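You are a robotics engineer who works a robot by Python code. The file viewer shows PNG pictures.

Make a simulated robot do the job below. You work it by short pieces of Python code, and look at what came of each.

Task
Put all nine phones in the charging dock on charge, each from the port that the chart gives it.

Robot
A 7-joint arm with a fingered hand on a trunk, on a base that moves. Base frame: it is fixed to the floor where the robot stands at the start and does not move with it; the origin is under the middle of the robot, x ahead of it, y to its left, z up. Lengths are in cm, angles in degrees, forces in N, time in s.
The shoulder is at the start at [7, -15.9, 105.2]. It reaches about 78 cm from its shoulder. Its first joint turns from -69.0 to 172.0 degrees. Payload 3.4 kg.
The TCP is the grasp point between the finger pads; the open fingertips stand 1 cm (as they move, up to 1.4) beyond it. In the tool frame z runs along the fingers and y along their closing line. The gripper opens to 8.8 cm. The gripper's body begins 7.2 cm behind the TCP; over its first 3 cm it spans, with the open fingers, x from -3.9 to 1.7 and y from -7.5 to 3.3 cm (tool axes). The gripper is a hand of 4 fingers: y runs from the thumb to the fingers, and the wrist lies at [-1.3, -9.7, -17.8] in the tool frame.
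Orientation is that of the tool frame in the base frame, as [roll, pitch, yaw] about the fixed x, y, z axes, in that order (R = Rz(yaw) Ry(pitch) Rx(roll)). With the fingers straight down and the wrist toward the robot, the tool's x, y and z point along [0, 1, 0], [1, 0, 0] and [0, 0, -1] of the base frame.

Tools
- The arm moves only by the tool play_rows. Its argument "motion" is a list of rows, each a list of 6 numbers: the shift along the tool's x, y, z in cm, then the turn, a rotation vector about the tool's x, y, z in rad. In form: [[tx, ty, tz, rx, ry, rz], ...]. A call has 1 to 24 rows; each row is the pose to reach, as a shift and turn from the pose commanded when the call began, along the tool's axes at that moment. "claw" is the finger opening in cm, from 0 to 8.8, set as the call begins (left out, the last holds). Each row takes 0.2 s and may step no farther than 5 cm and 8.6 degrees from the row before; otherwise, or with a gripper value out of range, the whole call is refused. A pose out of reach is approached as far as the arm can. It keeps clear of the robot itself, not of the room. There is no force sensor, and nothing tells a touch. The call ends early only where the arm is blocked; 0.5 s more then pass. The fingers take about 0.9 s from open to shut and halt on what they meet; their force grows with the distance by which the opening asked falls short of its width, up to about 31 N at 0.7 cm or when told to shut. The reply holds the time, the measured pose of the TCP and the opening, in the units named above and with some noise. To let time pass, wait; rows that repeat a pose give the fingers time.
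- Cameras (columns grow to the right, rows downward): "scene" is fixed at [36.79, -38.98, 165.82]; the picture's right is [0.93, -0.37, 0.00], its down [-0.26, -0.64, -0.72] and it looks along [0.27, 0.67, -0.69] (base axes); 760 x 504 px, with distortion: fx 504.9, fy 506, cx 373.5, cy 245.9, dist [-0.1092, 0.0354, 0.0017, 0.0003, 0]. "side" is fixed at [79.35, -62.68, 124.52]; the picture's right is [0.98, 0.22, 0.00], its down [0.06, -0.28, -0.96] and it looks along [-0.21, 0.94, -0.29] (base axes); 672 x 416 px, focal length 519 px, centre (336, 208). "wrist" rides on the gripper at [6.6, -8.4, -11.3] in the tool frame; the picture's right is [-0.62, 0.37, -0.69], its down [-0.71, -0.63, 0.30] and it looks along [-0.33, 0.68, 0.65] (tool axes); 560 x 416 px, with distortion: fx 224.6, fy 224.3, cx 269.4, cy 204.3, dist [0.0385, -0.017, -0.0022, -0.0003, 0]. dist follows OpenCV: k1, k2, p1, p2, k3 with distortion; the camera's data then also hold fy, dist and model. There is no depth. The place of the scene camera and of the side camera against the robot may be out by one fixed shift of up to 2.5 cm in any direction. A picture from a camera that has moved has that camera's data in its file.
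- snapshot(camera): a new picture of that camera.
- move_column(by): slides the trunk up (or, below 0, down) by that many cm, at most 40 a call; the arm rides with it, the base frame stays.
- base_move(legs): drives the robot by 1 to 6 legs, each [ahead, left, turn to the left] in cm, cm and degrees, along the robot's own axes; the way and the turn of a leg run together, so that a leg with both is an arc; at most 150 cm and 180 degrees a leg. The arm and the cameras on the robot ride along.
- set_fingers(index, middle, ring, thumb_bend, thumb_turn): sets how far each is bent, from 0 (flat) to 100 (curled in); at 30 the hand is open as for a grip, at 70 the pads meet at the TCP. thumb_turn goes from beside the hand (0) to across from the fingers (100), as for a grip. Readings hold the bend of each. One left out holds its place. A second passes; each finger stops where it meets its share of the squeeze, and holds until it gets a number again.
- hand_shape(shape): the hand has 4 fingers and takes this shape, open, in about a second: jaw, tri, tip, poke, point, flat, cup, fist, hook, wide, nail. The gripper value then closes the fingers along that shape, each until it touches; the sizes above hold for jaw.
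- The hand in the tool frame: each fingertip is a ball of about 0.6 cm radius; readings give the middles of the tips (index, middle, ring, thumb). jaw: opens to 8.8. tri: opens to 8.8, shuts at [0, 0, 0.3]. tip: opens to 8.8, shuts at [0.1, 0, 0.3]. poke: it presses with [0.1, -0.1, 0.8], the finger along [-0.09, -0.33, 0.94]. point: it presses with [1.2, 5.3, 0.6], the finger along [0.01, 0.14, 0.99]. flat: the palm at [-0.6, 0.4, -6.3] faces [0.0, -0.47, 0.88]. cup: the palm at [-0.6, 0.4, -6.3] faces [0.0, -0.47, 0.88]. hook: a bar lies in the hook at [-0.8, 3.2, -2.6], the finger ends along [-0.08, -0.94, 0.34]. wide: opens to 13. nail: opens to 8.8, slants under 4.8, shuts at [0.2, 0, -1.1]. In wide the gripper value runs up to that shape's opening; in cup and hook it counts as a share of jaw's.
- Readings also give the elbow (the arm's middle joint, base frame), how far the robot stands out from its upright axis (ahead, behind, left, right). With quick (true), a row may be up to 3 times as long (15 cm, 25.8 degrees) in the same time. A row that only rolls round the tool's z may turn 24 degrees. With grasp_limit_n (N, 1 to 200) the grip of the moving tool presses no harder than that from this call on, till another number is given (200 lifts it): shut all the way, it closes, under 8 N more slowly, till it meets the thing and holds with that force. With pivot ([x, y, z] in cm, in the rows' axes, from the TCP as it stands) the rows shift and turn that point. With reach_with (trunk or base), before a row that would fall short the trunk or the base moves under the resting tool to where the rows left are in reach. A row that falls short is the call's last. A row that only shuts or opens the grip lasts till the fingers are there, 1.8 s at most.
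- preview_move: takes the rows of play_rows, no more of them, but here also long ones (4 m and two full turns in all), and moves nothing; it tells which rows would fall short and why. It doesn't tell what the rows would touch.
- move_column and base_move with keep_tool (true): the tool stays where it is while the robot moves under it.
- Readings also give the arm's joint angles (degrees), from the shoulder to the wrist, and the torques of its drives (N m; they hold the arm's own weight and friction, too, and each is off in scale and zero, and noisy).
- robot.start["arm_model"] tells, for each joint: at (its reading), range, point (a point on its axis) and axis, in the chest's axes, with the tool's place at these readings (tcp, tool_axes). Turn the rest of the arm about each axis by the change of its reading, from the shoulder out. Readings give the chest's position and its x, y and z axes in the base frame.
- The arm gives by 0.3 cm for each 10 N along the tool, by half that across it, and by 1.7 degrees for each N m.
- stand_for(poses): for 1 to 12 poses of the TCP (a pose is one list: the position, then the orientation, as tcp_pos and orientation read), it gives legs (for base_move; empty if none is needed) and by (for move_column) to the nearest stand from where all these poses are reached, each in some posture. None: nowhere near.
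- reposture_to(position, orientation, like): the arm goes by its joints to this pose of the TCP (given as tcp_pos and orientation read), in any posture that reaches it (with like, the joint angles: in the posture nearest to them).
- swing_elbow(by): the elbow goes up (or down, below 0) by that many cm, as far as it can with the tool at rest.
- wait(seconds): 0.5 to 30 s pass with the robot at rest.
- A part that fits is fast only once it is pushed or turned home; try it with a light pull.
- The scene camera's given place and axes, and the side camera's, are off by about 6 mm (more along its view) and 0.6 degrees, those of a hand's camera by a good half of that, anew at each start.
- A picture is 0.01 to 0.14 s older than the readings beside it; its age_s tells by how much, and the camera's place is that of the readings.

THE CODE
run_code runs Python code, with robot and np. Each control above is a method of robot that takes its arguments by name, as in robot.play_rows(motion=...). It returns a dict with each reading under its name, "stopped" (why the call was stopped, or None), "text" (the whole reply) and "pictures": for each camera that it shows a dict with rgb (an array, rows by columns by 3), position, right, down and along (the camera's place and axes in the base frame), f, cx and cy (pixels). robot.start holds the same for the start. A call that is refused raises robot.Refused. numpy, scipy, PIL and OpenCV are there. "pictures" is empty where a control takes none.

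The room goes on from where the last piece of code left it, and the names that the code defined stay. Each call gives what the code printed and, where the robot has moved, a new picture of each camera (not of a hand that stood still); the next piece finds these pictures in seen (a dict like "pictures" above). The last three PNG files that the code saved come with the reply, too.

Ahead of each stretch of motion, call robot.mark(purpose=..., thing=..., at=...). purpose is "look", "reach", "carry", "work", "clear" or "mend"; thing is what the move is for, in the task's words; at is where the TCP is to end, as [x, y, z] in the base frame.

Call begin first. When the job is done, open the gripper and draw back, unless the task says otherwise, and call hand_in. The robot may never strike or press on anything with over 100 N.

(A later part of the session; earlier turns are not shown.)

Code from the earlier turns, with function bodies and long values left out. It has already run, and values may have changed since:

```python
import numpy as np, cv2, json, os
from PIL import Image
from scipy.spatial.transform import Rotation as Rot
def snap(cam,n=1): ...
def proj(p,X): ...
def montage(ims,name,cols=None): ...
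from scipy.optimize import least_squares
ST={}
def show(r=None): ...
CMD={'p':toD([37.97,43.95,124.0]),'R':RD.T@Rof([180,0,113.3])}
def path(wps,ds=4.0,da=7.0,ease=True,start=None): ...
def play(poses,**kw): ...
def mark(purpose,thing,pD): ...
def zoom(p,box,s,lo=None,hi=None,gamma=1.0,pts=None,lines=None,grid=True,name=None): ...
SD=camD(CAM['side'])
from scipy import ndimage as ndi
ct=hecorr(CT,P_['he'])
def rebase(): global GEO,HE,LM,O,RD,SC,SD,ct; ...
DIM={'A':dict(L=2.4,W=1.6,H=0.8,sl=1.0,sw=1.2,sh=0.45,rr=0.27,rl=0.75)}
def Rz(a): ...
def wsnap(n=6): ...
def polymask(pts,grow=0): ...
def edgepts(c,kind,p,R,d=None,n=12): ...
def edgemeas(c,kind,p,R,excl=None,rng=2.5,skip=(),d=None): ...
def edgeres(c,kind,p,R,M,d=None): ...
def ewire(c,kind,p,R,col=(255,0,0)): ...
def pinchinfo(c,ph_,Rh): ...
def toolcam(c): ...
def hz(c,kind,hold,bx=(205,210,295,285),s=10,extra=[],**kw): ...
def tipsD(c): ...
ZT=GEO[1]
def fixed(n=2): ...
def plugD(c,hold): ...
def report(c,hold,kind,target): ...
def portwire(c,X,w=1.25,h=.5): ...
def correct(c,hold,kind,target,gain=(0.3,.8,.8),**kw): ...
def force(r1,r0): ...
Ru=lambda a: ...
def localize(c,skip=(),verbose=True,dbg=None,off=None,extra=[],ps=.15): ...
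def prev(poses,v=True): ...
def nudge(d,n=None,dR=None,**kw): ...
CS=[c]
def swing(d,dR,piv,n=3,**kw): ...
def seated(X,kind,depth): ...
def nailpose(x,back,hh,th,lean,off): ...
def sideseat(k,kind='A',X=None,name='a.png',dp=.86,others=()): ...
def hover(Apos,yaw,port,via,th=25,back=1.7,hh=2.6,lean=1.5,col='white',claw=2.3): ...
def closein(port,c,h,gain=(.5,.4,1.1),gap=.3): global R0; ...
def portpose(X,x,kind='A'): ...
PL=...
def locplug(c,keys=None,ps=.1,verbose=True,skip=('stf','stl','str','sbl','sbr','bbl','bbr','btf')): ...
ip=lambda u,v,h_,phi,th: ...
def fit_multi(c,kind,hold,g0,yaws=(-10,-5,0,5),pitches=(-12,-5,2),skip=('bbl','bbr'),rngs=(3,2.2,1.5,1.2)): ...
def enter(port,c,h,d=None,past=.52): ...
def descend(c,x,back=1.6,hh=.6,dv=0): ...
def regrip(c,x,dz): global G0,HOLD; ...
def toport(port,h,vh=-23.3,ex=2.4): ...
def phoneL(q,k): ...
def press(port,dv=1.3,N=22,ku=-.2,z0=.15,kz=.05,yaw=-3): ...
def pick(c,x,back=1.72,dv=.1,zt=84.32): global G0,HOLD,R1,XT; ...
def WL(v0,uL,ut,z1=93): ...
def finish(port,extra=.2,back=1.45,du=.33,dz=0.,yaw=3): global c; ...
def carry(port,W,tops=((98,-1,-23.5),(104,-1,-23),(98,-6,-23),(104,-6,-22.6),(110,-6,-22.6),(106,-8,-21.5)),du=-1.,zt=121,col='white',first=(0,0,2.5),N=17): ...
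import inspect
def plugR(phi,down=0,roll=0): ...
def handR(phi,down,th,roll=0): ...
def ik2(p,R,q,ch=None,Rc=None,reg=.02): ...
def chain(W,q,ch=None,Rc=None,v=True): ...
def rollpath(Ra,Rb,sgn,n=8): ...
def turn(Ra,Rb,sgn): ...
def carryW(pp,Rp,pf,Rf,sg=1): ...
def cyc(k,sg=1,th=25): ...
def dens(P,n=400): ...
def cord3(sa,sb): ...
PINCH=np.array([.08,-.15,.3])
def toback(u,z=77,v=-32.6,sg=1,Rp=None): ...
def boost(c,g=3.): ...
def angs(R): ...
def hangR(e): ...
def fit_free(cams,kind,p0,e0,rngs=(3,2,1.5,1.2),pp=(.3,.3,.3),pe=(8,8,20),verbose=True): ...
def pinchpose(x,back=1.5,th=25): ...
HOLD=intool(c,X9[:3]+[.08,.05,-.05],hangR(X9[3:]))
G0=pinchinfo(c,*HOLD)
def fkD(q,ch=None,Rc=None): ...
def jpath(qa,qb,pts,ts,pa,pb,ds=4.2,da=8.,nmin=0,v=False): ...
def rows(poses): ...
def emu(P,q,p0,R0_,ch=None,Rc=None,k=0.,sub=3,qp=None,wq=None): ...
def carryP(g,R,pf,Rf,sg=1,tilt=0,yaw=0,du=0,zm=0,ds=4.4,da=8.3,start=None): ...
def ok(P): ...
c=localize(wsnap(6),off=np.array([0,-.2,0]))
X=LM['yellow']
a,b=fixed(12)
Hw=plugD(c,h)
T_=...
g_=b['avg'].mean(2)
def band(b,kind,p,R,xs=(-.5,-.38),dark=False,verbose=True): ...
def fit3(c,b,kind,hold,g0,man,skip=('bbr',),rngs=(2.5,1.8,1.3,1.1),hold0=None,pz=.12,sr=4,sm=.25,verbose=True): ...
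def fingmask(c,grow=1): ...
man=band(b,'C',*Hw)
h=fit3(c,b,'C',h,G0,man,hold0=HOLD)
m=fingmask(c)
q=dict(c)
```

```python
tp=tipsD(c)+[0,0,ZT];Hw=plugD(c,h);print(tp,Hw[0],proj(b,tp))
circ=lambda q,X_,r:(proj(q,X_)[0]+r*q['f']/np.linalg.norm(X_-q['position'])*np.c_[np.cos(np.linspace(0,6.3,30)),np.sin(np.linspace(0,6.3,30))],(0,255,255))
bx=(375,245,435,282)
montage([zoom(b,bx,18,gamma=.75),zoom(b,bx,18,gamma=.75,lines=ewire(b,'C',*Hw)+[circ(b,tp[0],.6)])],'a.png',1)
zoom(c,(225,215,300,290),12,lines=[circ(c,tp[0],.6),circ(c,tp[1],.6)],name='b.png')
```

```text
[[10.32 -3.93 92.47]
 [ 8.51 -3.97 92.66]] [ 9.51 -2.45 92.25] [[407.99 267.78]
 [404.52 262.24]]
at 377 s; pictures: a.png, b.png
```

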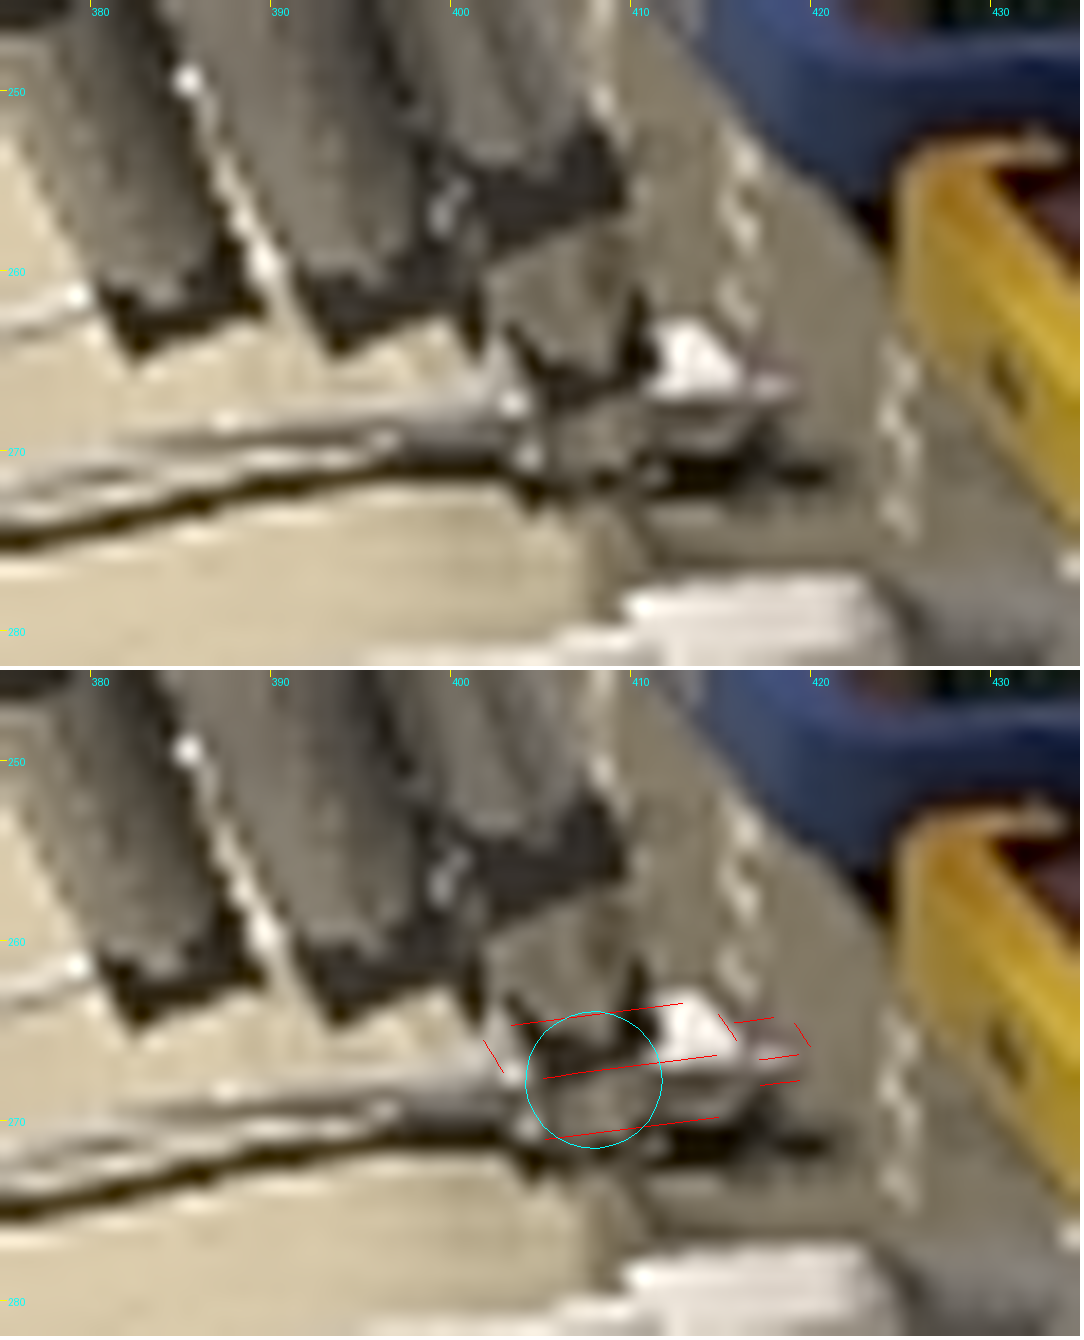

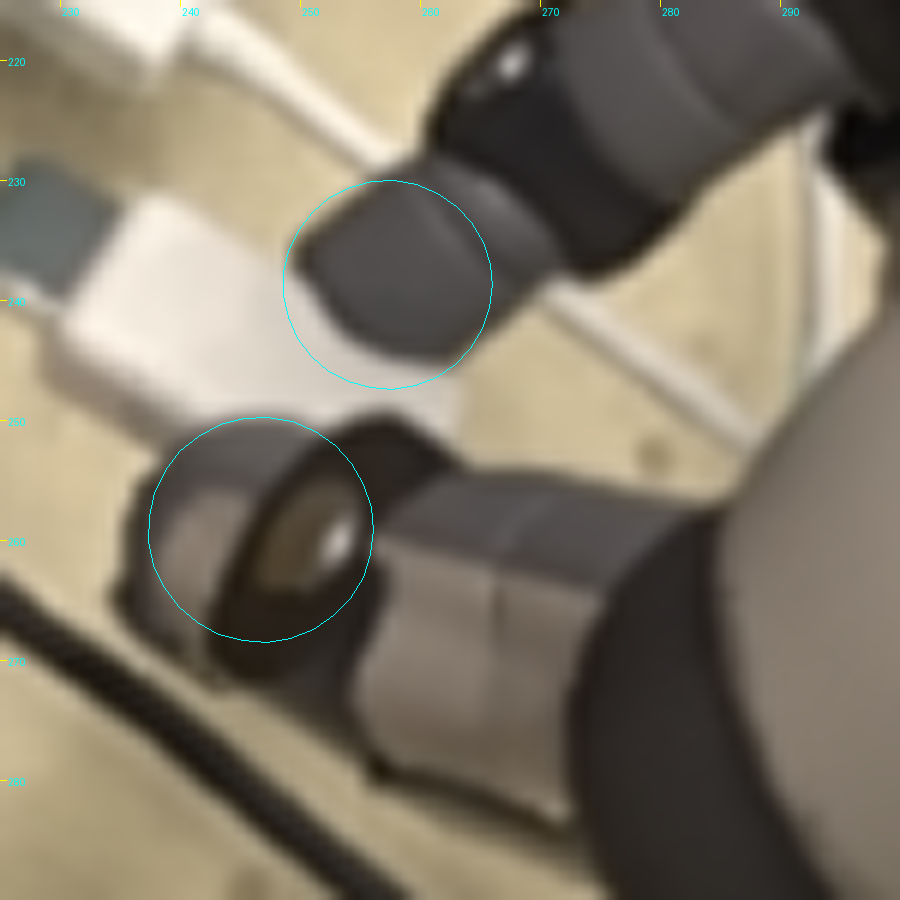

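```python
man2=man+[(np.array([-2.6,0,0.]),400.,268.9)]
h=fit3(c,b,'C',h,G0,man2,hold0=HOLD,pz=.2);report(c,h,'C',X);G0=pinchinfo(c,*h);HOLD=h;print(G0)
def look(kind,h,X,off,n=6,bxw=(205,210,275,270),xs=(-.5,-.38),keys=None):
    c=localize(wsnap(n),off=off)
    if keys: c=locplug(c,keys=keys)
    b=dict(SD);s=snap('side',10);b['avg']=s['avg'];b['rgb']=s['rgb'];b.pop('_f32',None);c['side']=b;CS.append(c)
    print('same hold:',end=' ');report(c,h,kind,X)
    man=band(b,kind,*plugD(c,h),xs=xs) if kind=='C' else []
    h=fit3(c,b,kind,h,G0,man,hold0=HOLD,pz=.07);report(c,h,kind,X);view(c,kind,h,X,bxw)
    return c,h
def view(c,kind,h,X,bxw=(205,210,275,270)):
    b=c['side'];w,hh={'C':(.97,.35),'R':(.45,.45)}[kind];Hw=plugD(c,h);uv=proj(b,Hw[0])[0];b2=(uv[0]-18,uv[1]-9,uv[0]+16,uv[1]+9)
    l=hz(c,kind,h,bxw,9,extra=[portwire(c,X,w,hh)],gamma=.9);a1=zoom(b,b2,17,gamma=.75);a2=zoom(b,b2,17,gamma=.75,lines=ewire(b,kind,*Hw)+[portwire(b,X,w,hh)],grid=False)
    M=Image.new('RGB',(l.width+a1.width+4,max(l.height,2*a1.height+4)));M.paste(l,(0,0));M.paste(a1,(l.width+4,0));M.paste(a2,(l.width+4,a1.height+4));M.save('a.png')
gg=correct(c,h,'C',X+[0,-.25,0],gain=(.3,.8,.8));print(gg[0]-CMD['p'])
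mark('work','USB-C plug into the yellow phone',gg[0]+[0,.9,0])
play(path([gg],ds=.7,da=3));show();R0=dict(ST)
c,h=look('C',h,X,c['off'])
```

```text
d [ 0.01 -0.    0.37 -1.33 -5.39  0.3 ] +- [0.01 0.02 0.02 1.77 1.16 1.02] side [ 0.01  0.04 -0.03] [('btl', 0.1), ('bbl', -0.6), ('stl', 0.2), ('sbl', -0.1), ('btr', 0.0), ('btr', 0.5), ('str', -0.1), ('btf', -0.1), ('btf', 0.0), ('stf', 0.1)]
tip-target [-0.12 -1.8   0.11] roll,pitch(down+),yaw [-1.14 -5.13  0.5 ]
[[-1.46 -0.83  0.34]
 [-1.48  0.99  0.56]]
[0.11 1.58 0.08]
t 379.5 tcpD [ 9.73 -2.88 92.89] ori [-179.7, -21.0, 21.3] open 0.62 stopped None 
 q [124.4, 2.0, -8.3, 88.7, 112.0, 32.5, -27.8] tau [14.92, -1.46, -1.29, -3.81, -0.3, 0.1, -0.11] 
 tips [[0.39, 0.83, 0.34], [-0.65, -0.12, -4.9], [-2.12, -0.37, -5.51], [0.43, -0.99, 0.16]] bend [67.0, 100.0, 100.0, 67.0, 100.0] elbow [ -3.37 -29.8  131.17] chest [7.56, 18.69, 117.69]
loc +- [0.03 0.01 0.03] pts 0/1 edges 29/29 | tcp [ 9.58 -2.91 92.88] off [-0.1  -0.18  0.09] [0.18 0.18 0.13]
same hold: tip-target [-0.03 -0.32  0.2 ] roll,pitch(down+),yaw [-0.84 -1.46  0.09]
band x -0.5 col 421.8 centre off 0.75 width 1.60 hi 117
band x -0.38 col 422.6 centre off -0.20 width 3.50 hi 159
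d [0. 0. 0. 0. 0. 0.] +- [0.02 0.03 0.05 1.71 2.87 1.85] side [-0.75  0.2 ] [('btl', -0.0), ('bbl', -0.7), ('stl', -0.1), ('sbl', -0.4), ('btr', -0.1), ('btr', 0.2), ('str', -0.2), ('btf', -0.1), ('btf', 0.2), ('stf', -0.1)]
tip-target [-0.03 -0.32  0.2 ] roll,pitch(down+),yaw [-0.84 -1.46  0.09]
at 380 s; pictures: scene, wrist, side, a.png
```

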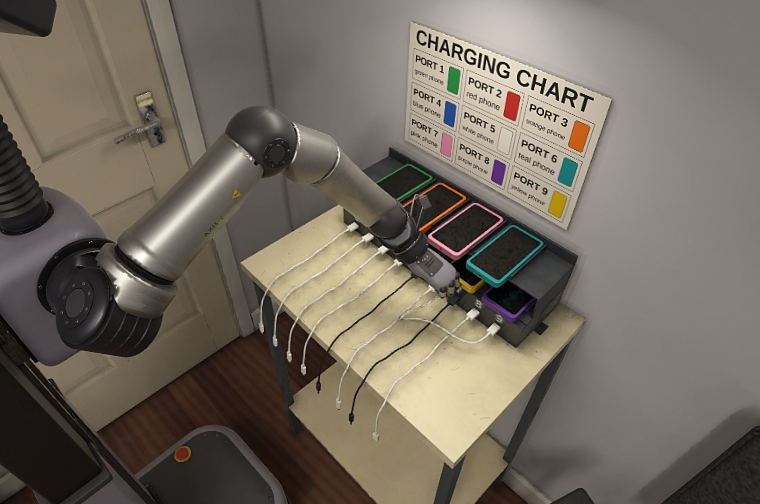

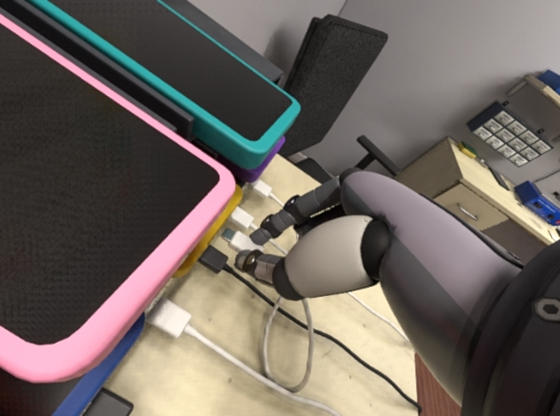

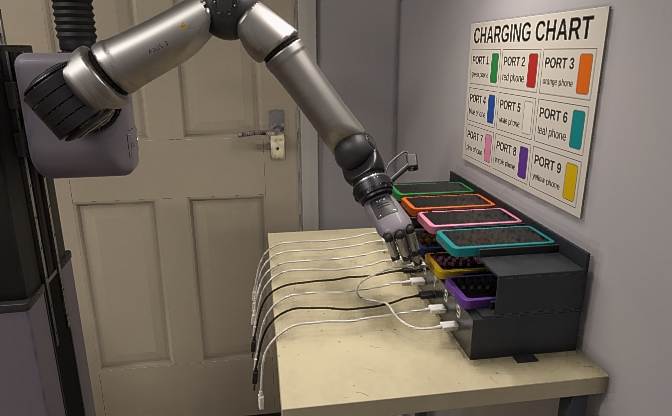

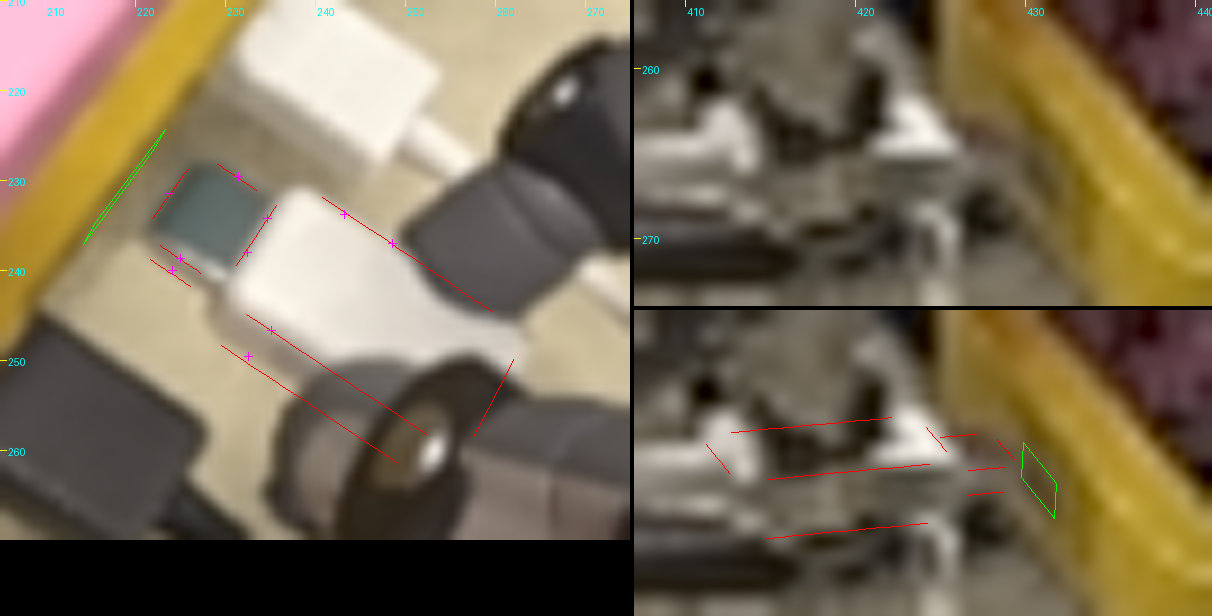

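```python
src=inspect.getsource(fit3).replace("s=least_squares(f,x,loss='soft_l1');x=s.x","xa=x.copy();s=least_squares(lambda d:f(xa+d),np.zeros(6),loss='soft_l1',x_scale=[.1,.1,.1,3,3,3]);x=xa+s.x");exec(src)
nudge([.03,.18,-.22],n=2);show();R0=dict(ST)
c,h=look('C',h,X,c['off'],xs=(-.38,-.3))
```

```text
t 380.3 tcpD [ 9.62 -2.57 92.68] ori [-179.6, -21.0, 21.1] open 0.62 stopped None 
 q [123.7, 2.2, -8.1, 87.9, 112.1, 32.7, -27.9] tau [14.04, -0.59, -0.86, -4.35, -0.23, 0.18, -0.15] 
 tips [[0.39, 0.83, 0.34], [-0.65, -0.12, -4.9], [-2.12, -0.37, -5.51], [0.43, -0.99, 0.16]] bend [67.0, 100.0, 100.0, 67.0, 100.0] elbow [ -3.64 -29.55 130.45] chest [7.57, 18.69, 117.69]
loc +- [0.01 0.01 0.02] pts 0/1 edges 30/30 | tcp [ 9.65 -2.72 92.52] off [-0.06 -0.17 -0.06] [0.06 0.06 0.07]
same hold: tip-target [ 0.05 -0.13 -0.17] roll,pitch(down+),yaw [-0.96 -1.34  0.03]
band x -0.38 col 423.8 centre off -1.00 width 3.90 hi 196
band x -0.3 col 424.3 centre off -1.05 width 3.80 hi 212
d [-0.   -0.01 -0.02  0.5  -5.75  2.4 ] +- [0.01 0.03 0.05 1.53 2.84 1.73] side [0.06 0.06] [('btl', 0.0), ('bbl', -0.6), ('stl', 0.1), ('sbl', -0.2), ('btr', 0.0), ('btr', 0.3), ('str', 0.1), ('btf', -0.0), ('btf', -0.0), ('stf', 0.2)]
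tip-target [-0.06 -0.1   0.07] roll,pitch(down+),yaw [-0.64 -7.05  2.52]
at 380 s; pictures: scene, wrist, side, a.png
```

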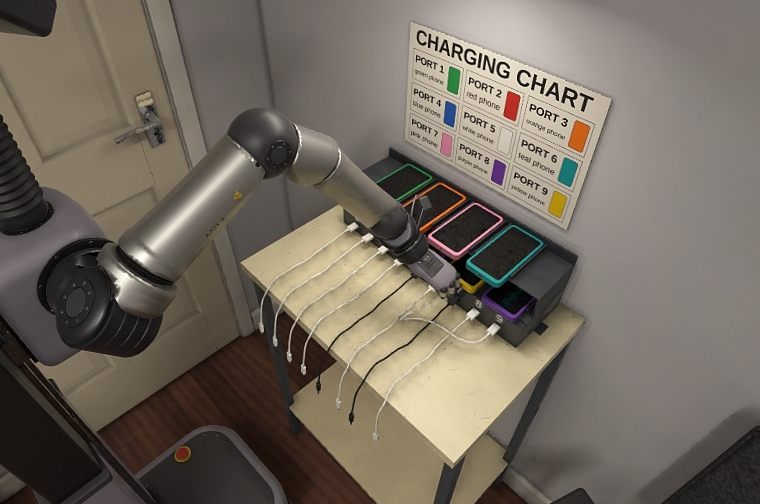

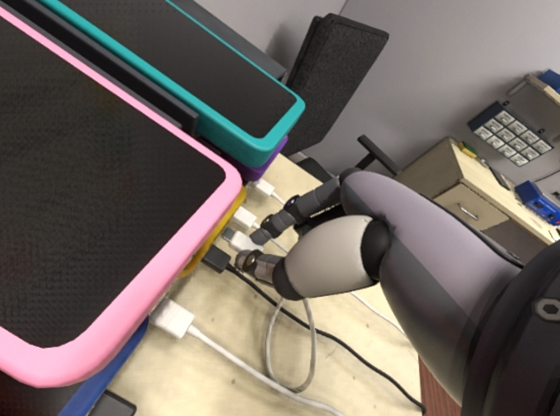

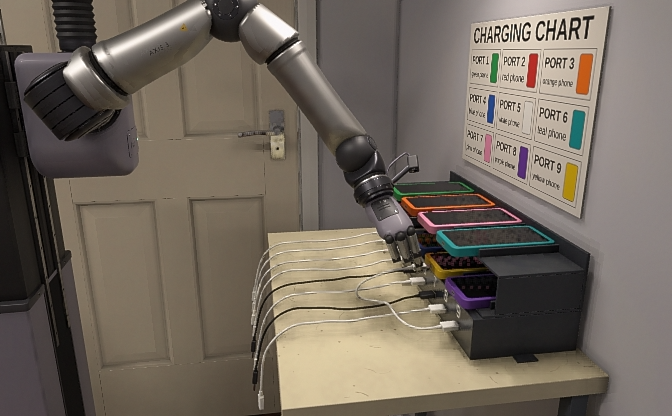

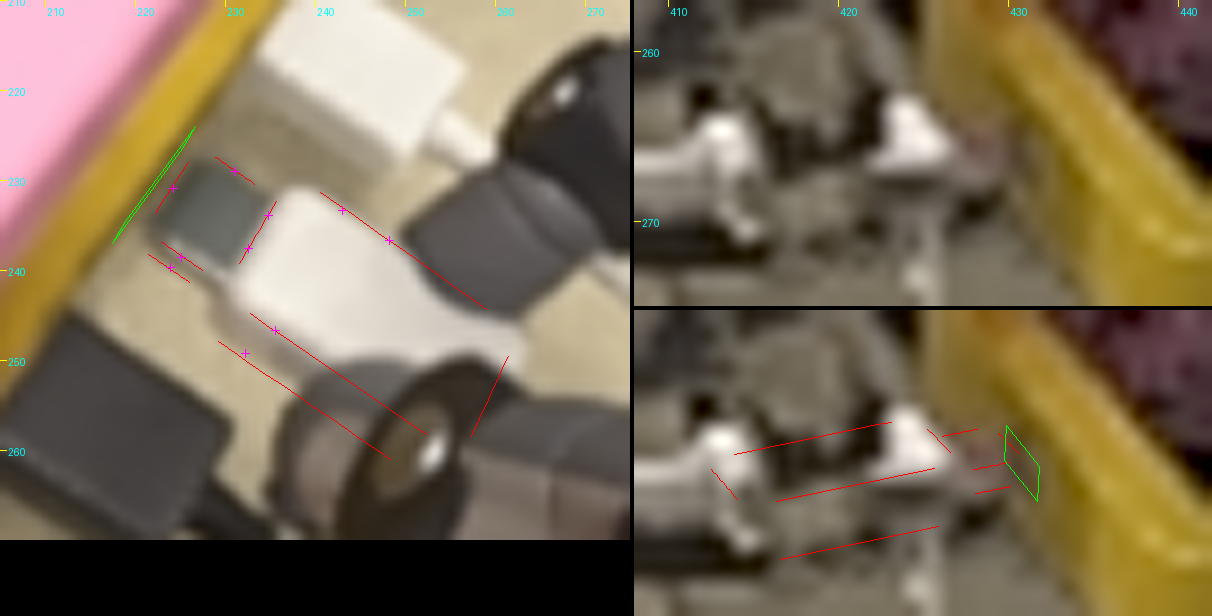

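```python
h=HOLD;cprev=c
nudge([.02,.5,0],n=3);show();print('F',force(ST,R0),'adv',ST['p']-R0['p'])
c=localize(wsnap(4),off=c['off']);b=dict(SD);s=snap('side',10);b['avg']=s['avg'];b['rgb']=s['rgb'];c['side']=b
h1=fit3(c,b,'C',h,G0,[],hold0=HOLD,pz=.05);report(c,h1,'C',X);view(c,'C',h1,X)
```

```text
t 381.2 tcpD [ 9.55 -2.25 92.61] ori [-179.6, -21.0, 21.1] open 0.62 stopped None 
 q [123.2, 2.6, -7.6, 86.6, 112.5, 33.4, -28.9] tau [14.82, -1.11, -0.18, -5.42, -0.31, -0.23, -0.12] 
 tips [[0.39, 0.83, 0.34], [-0.65, -0.12, -4.9], [-2.12, -0.37, -5.51], [0.27, -1.06, 0.22]] bend [67.0, 100.0, 100.0, 67.0, 100.0] elbow [ -3.49 -29.37 130.55] chest [7.48, 18.65, 117.69]
F [-1.02  2.28  0.41] adv [-0.06  0.33 -0.07]
loc +- [0.01 0.01 0.02] pts 0/1 edges 30/30 | tcp [ 9.65 -2.37 92.56] off [-0.08 -0.31 -0.01] [ 0.08 -0.    0.03]
d [ 0.05  0.05 -0.04 -1.55  2.31  0.35] +- [0.02 0.04 0.07 2.14 4.92 2.59] side [] [('btl', -0.0), ('bbl', -0.6), ('stl', 0.1), ('sbl', -0.0), ('btr', 0.2), ('str', 0.1), ('btf', -0.2), ('btf', 0.2), ('btb', 0.7), ('stf', -0.5)]
tip-target [ 0.06  0.11 -0.21] roll,pitch(down+),yaw [-2.57  0.96  0.27]
at 381 s; pictures: scene, wrist, side, a.png
```

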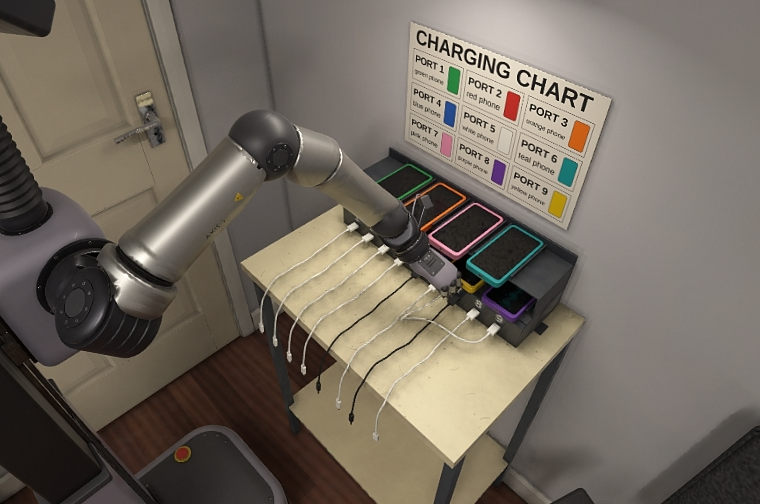

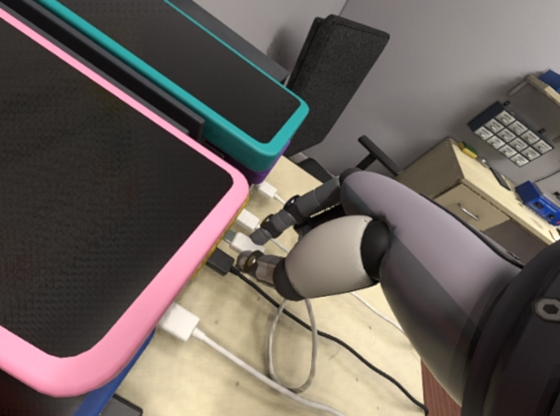

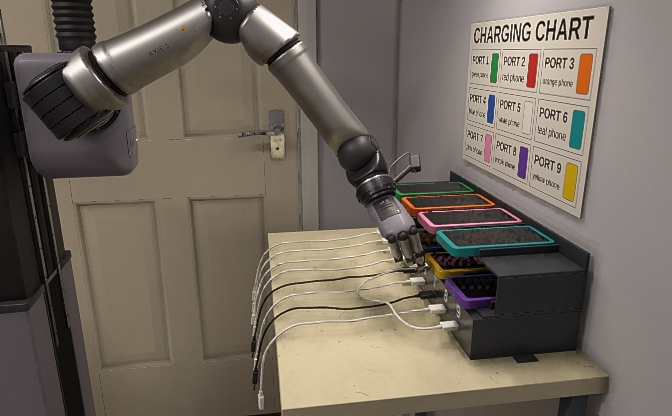

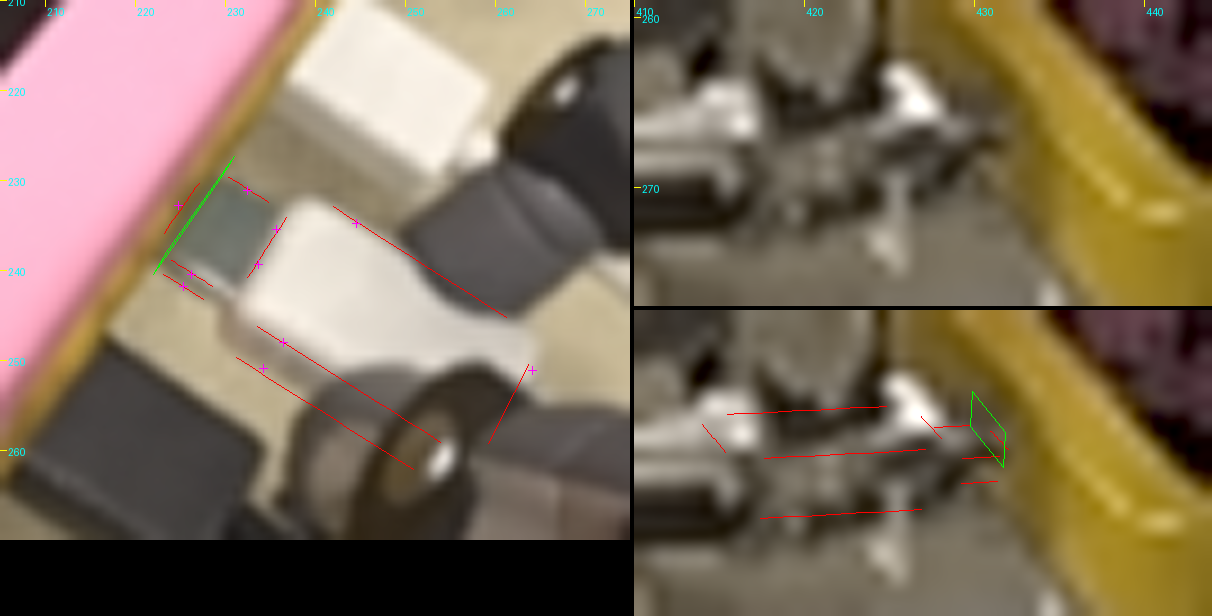

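```python
def push(dv,yaw=0,du=0,dz=0,n=3,pitch=0,**kw):
    piv=CMD['p']+CMD['R']@PINCH;swing([du,dv,dz],Rz(yaw)@Ru(pitch),piv,n=n,**kw)
    print('F',force(ST,R0),'adv',ST['p']-R0['p'],'open',ST['opening'],'tips',ST['fingertips'][0],ST['fingertips'][3])
def peek(kind,X,dp,name='a.png'):
    c=wsnap(3);b=dict(SD);s=snap('side',10);b['avg']=s['avg'];b['rgb']=s['rgb'];uv=proj(b,X)[0];b2=(uv[0]-24,uv[1]-9,uv[0]+10,uv[1]+9)
    l=zoom(c,(205,210,275,270),9,gamma=.9);a1=zoom(b,b2,17,gamma=.75);a2=zoom(b,b2,17,gamma=.75,lines=ewire(b,kind,*seated(X,kind,dp)),grid=False)
    M=Image.new('RGB',(l.width+a1.width+4,max(l.height,2*a1.height+4)));M.paste(l,(0,0));M.paste(a1,(l.width+4,0));M.paste(a2,(l.width+4,a1.height+4));M.save(name);c['side']=b;return c
push(.6,yaw=-2,du=-.1,dz=0.02);c1=peek('C',X,.6)
```

```text
F [-2.69  6.43 -0.37] adv [0.03 0.54 0.06] open 0.61 tips [0.23, 0.87, 0.43] [0.02, -0.93, 0.22]
at 383 s; pictures: scene, wrist, side, a.png
```

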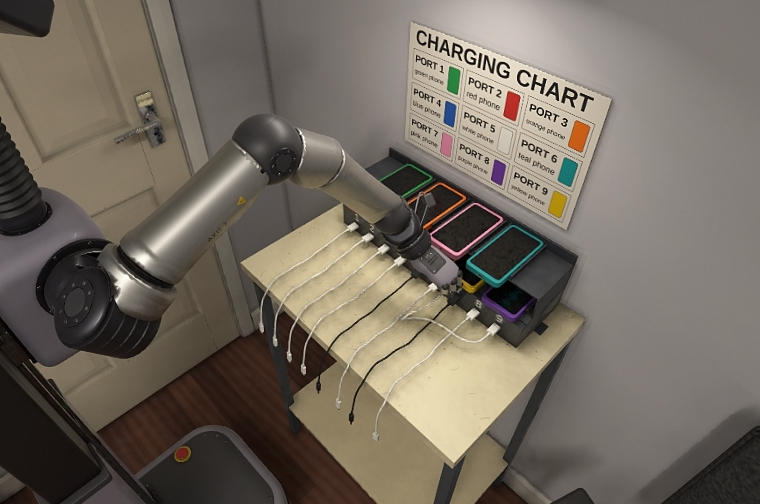

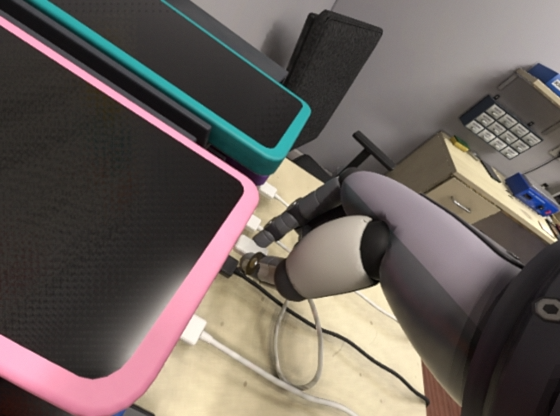

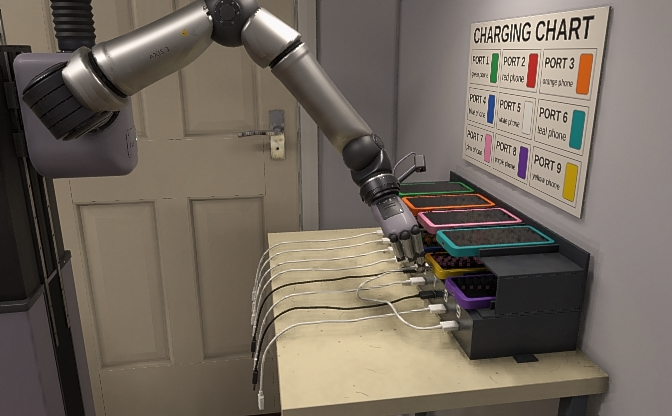

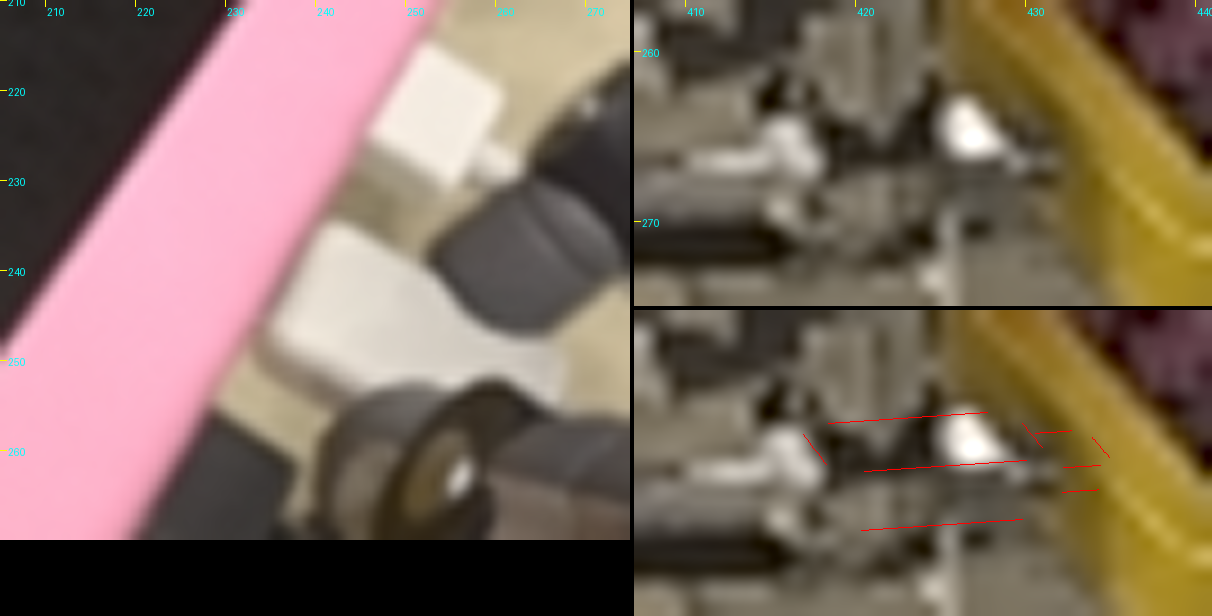

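```python
push(.6,yaw=-2.5,du=-.12,dz=0.02,claw=0,grasp_limit_n=18);c1=peek('C',X,.6)
```

```text
F [-0.82 11.5  -0.53] adv [-0.14  1.06  0.17] open 0.58 tips [0.06, 0.92, 0.27] [-0.09, -0.86, 0.19]
at 384 s; pictures: scene, wrist, side, a.png
```

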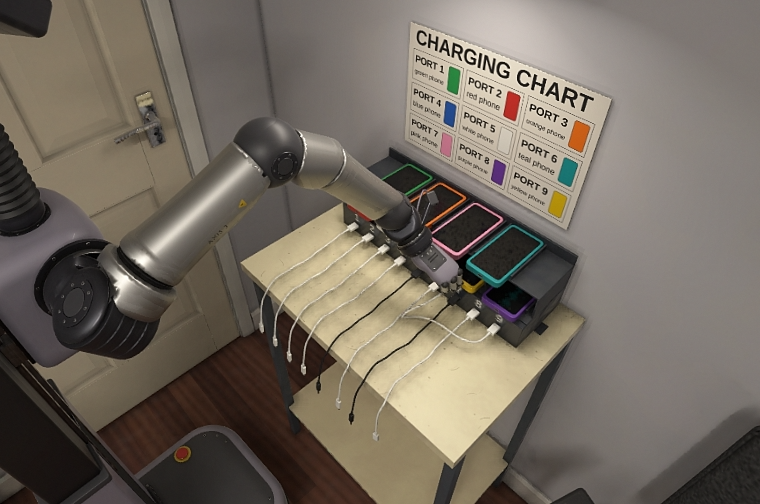

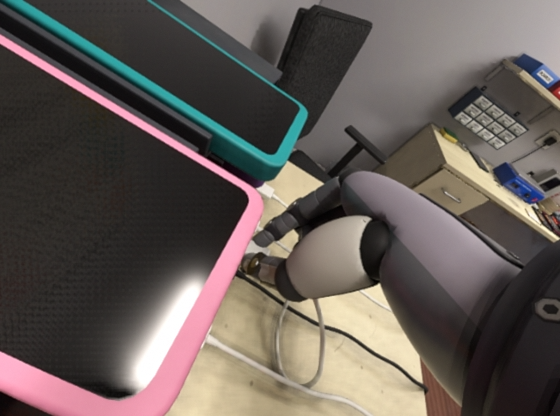

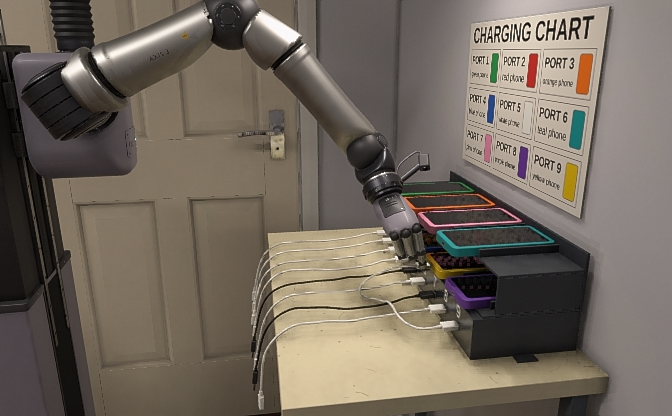

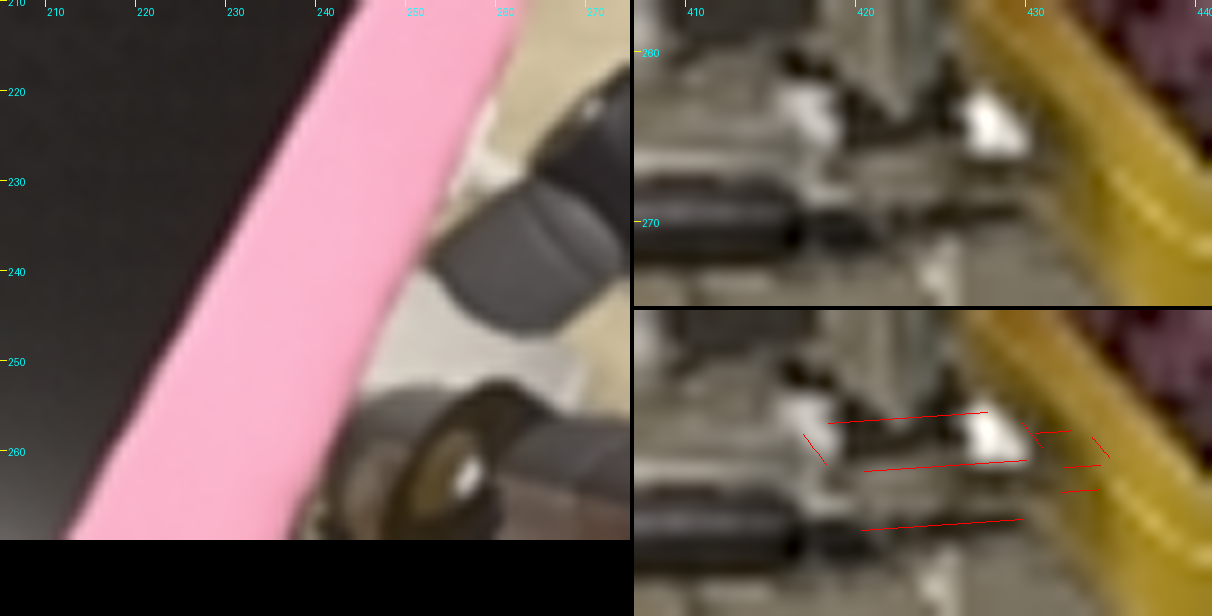

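```python
push(.42,yaw=-1.5,du=-.05,dz=-.2);c1=peek('C',X,.6)
```

```text
F [-2.03 12.58 -1.05] adv [-0.03  1.44  0.16] open 0.58 tips [0.06, 0.92, 0.27] [-0.09, -0.86, 0.19]
at 385 s; pictures: scene, wrist, side, a.png
```

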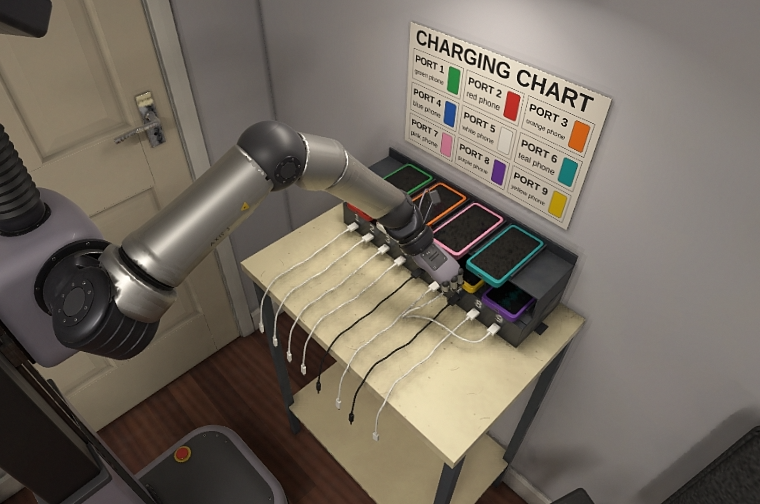

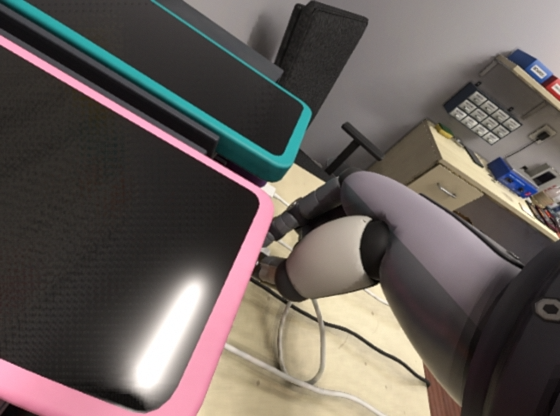

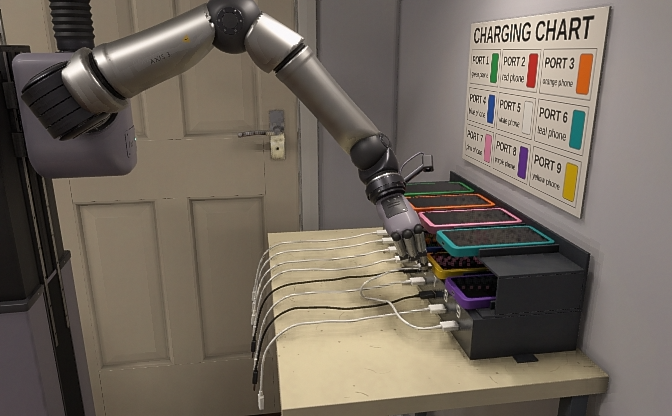

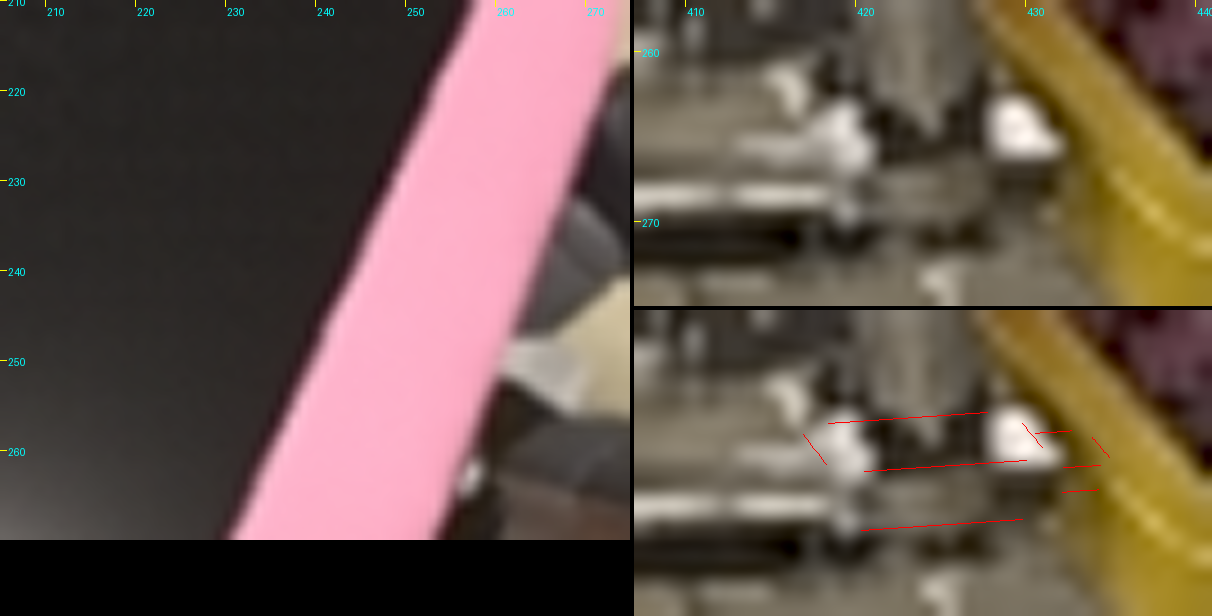

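```python
push(.3,yaw=-.7,du=-.03,dz=0,n=2);c1=peek('C',X,.72,'b.png')
push(-1.42,yaw=6,du=.25,dz=.05,n=4);c1=peek('C',X,.72)
```

```text
F [-1.76 13.78 -0.54] adv [-0.03  1.47  0.05] open 0.64 tips [0.14, 0.96, 0.32] [-0.06, -0.82, 0.28]
F [-0.57 -3.14  0.75] adv [-0.34  1.03 -0.08] open 0.64 tips [0.05, 0.86, 0.31] [0.38, -0.87, 0.15]
at 387 s; pictures: scene, wrist, side, b.png, a.png
```

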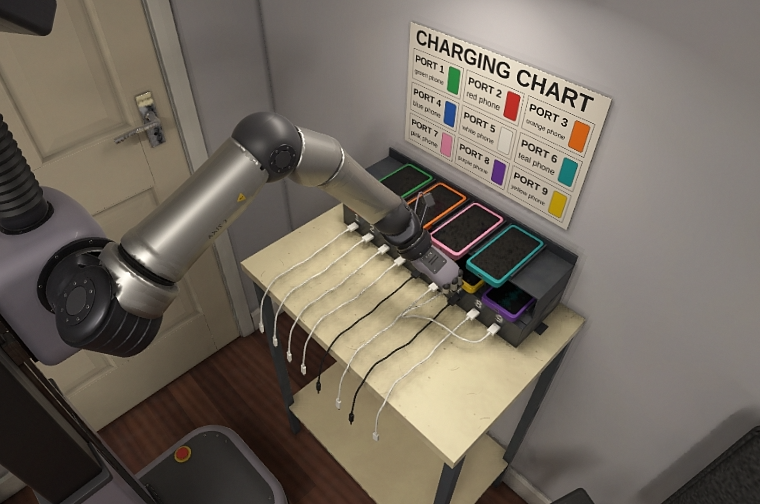

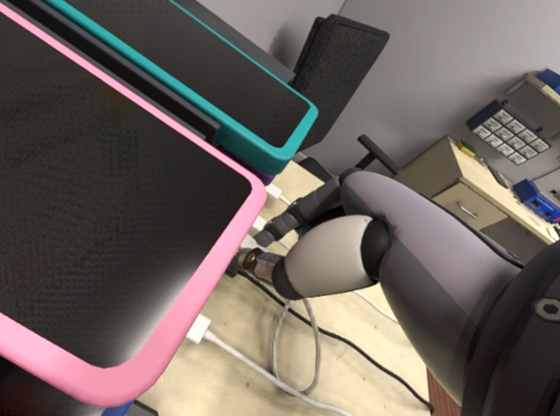

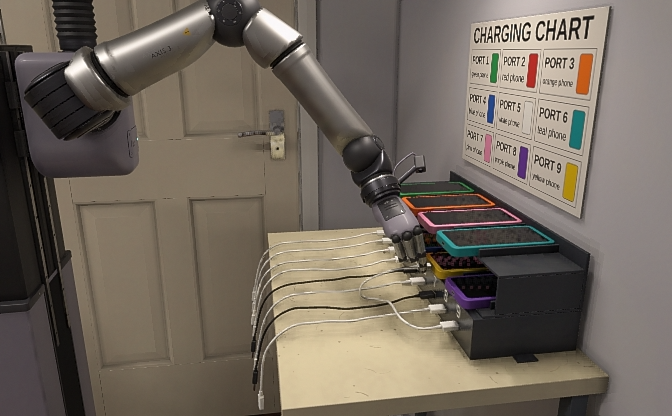

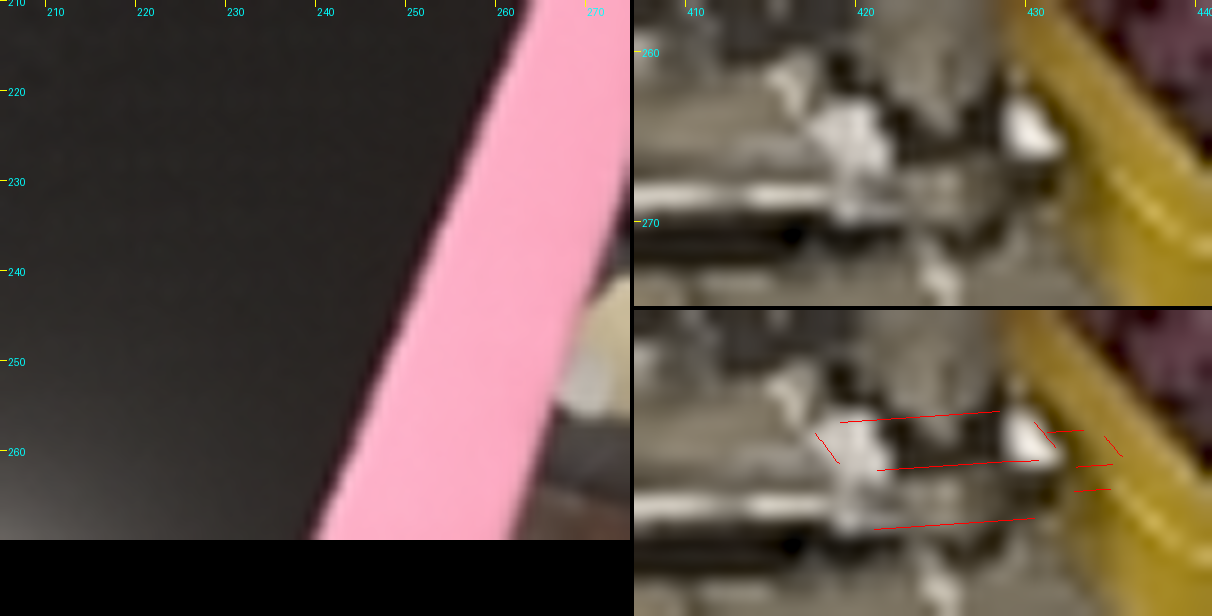

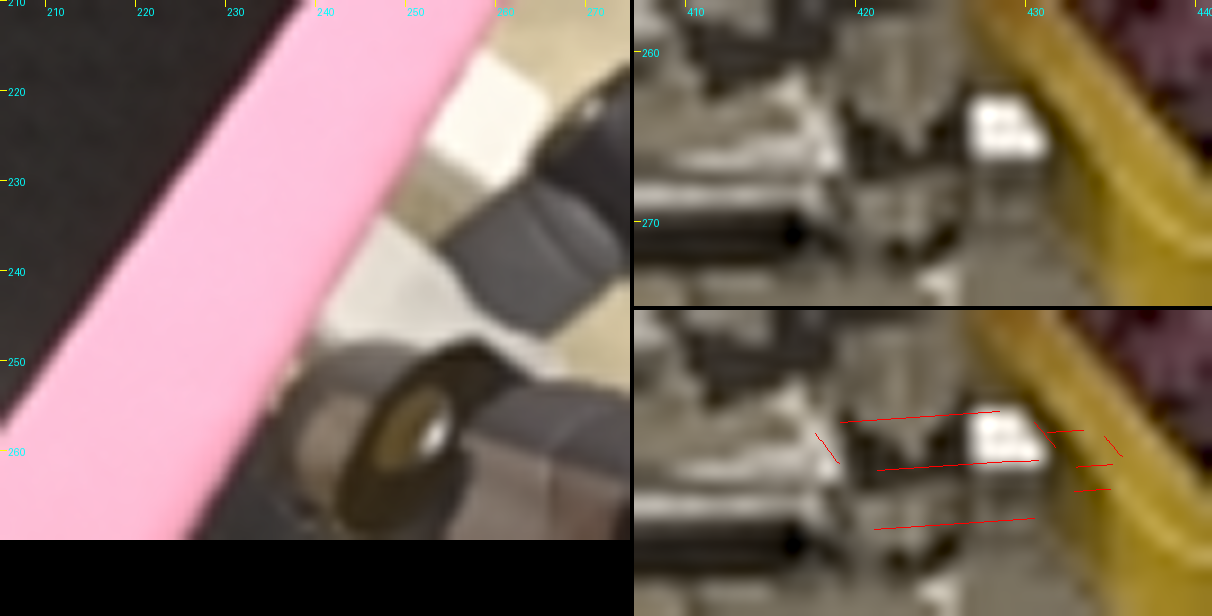

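```python
def shiftimg(A,B,box):
    x0,y0,x1,y1=box;A=A.astype(np.float32);B=B.astype(np.float32);gx,gy=np.meshgrid(np.arange(x0,x1,dtype=np.float32),np.arange(y0,y1,dtype=np.float32))
    def f(x):
        Bs=np.stack([ndi.map_coordinates(B[...,k],[gy+x[1],gx+x[0]],order=3) for k in range(3)],-1);return (Bs*x[2]-A[y0:y1,x0:x1]).ravel()
    return least_squares(f,[0.,0.,1.],loss='soft_l1',f_scale=8,diff_step=None,x_scale=[1,1,.1]).x
Aim=CS[-1]['side']['avg'];Bim=c1['side']['avg']
print('yellow near corner',shiftimg(Aim,Bim,(436,268,452,282)),'purple',shiftimg(Aim,Bim,(455,295,475,310)))
montage([zoom(CS[-1]['side'],(415,248,460,285),13,gamma=.8),zoom(c1['side'],(415,248,460,285),13,gamma=.8)],'a.png',2)
```

```text
yellow near corner [-0.01 -0.    1.01] purple [-0.01 -0.    1.  ]
at 387 s; pictures: a.png
```

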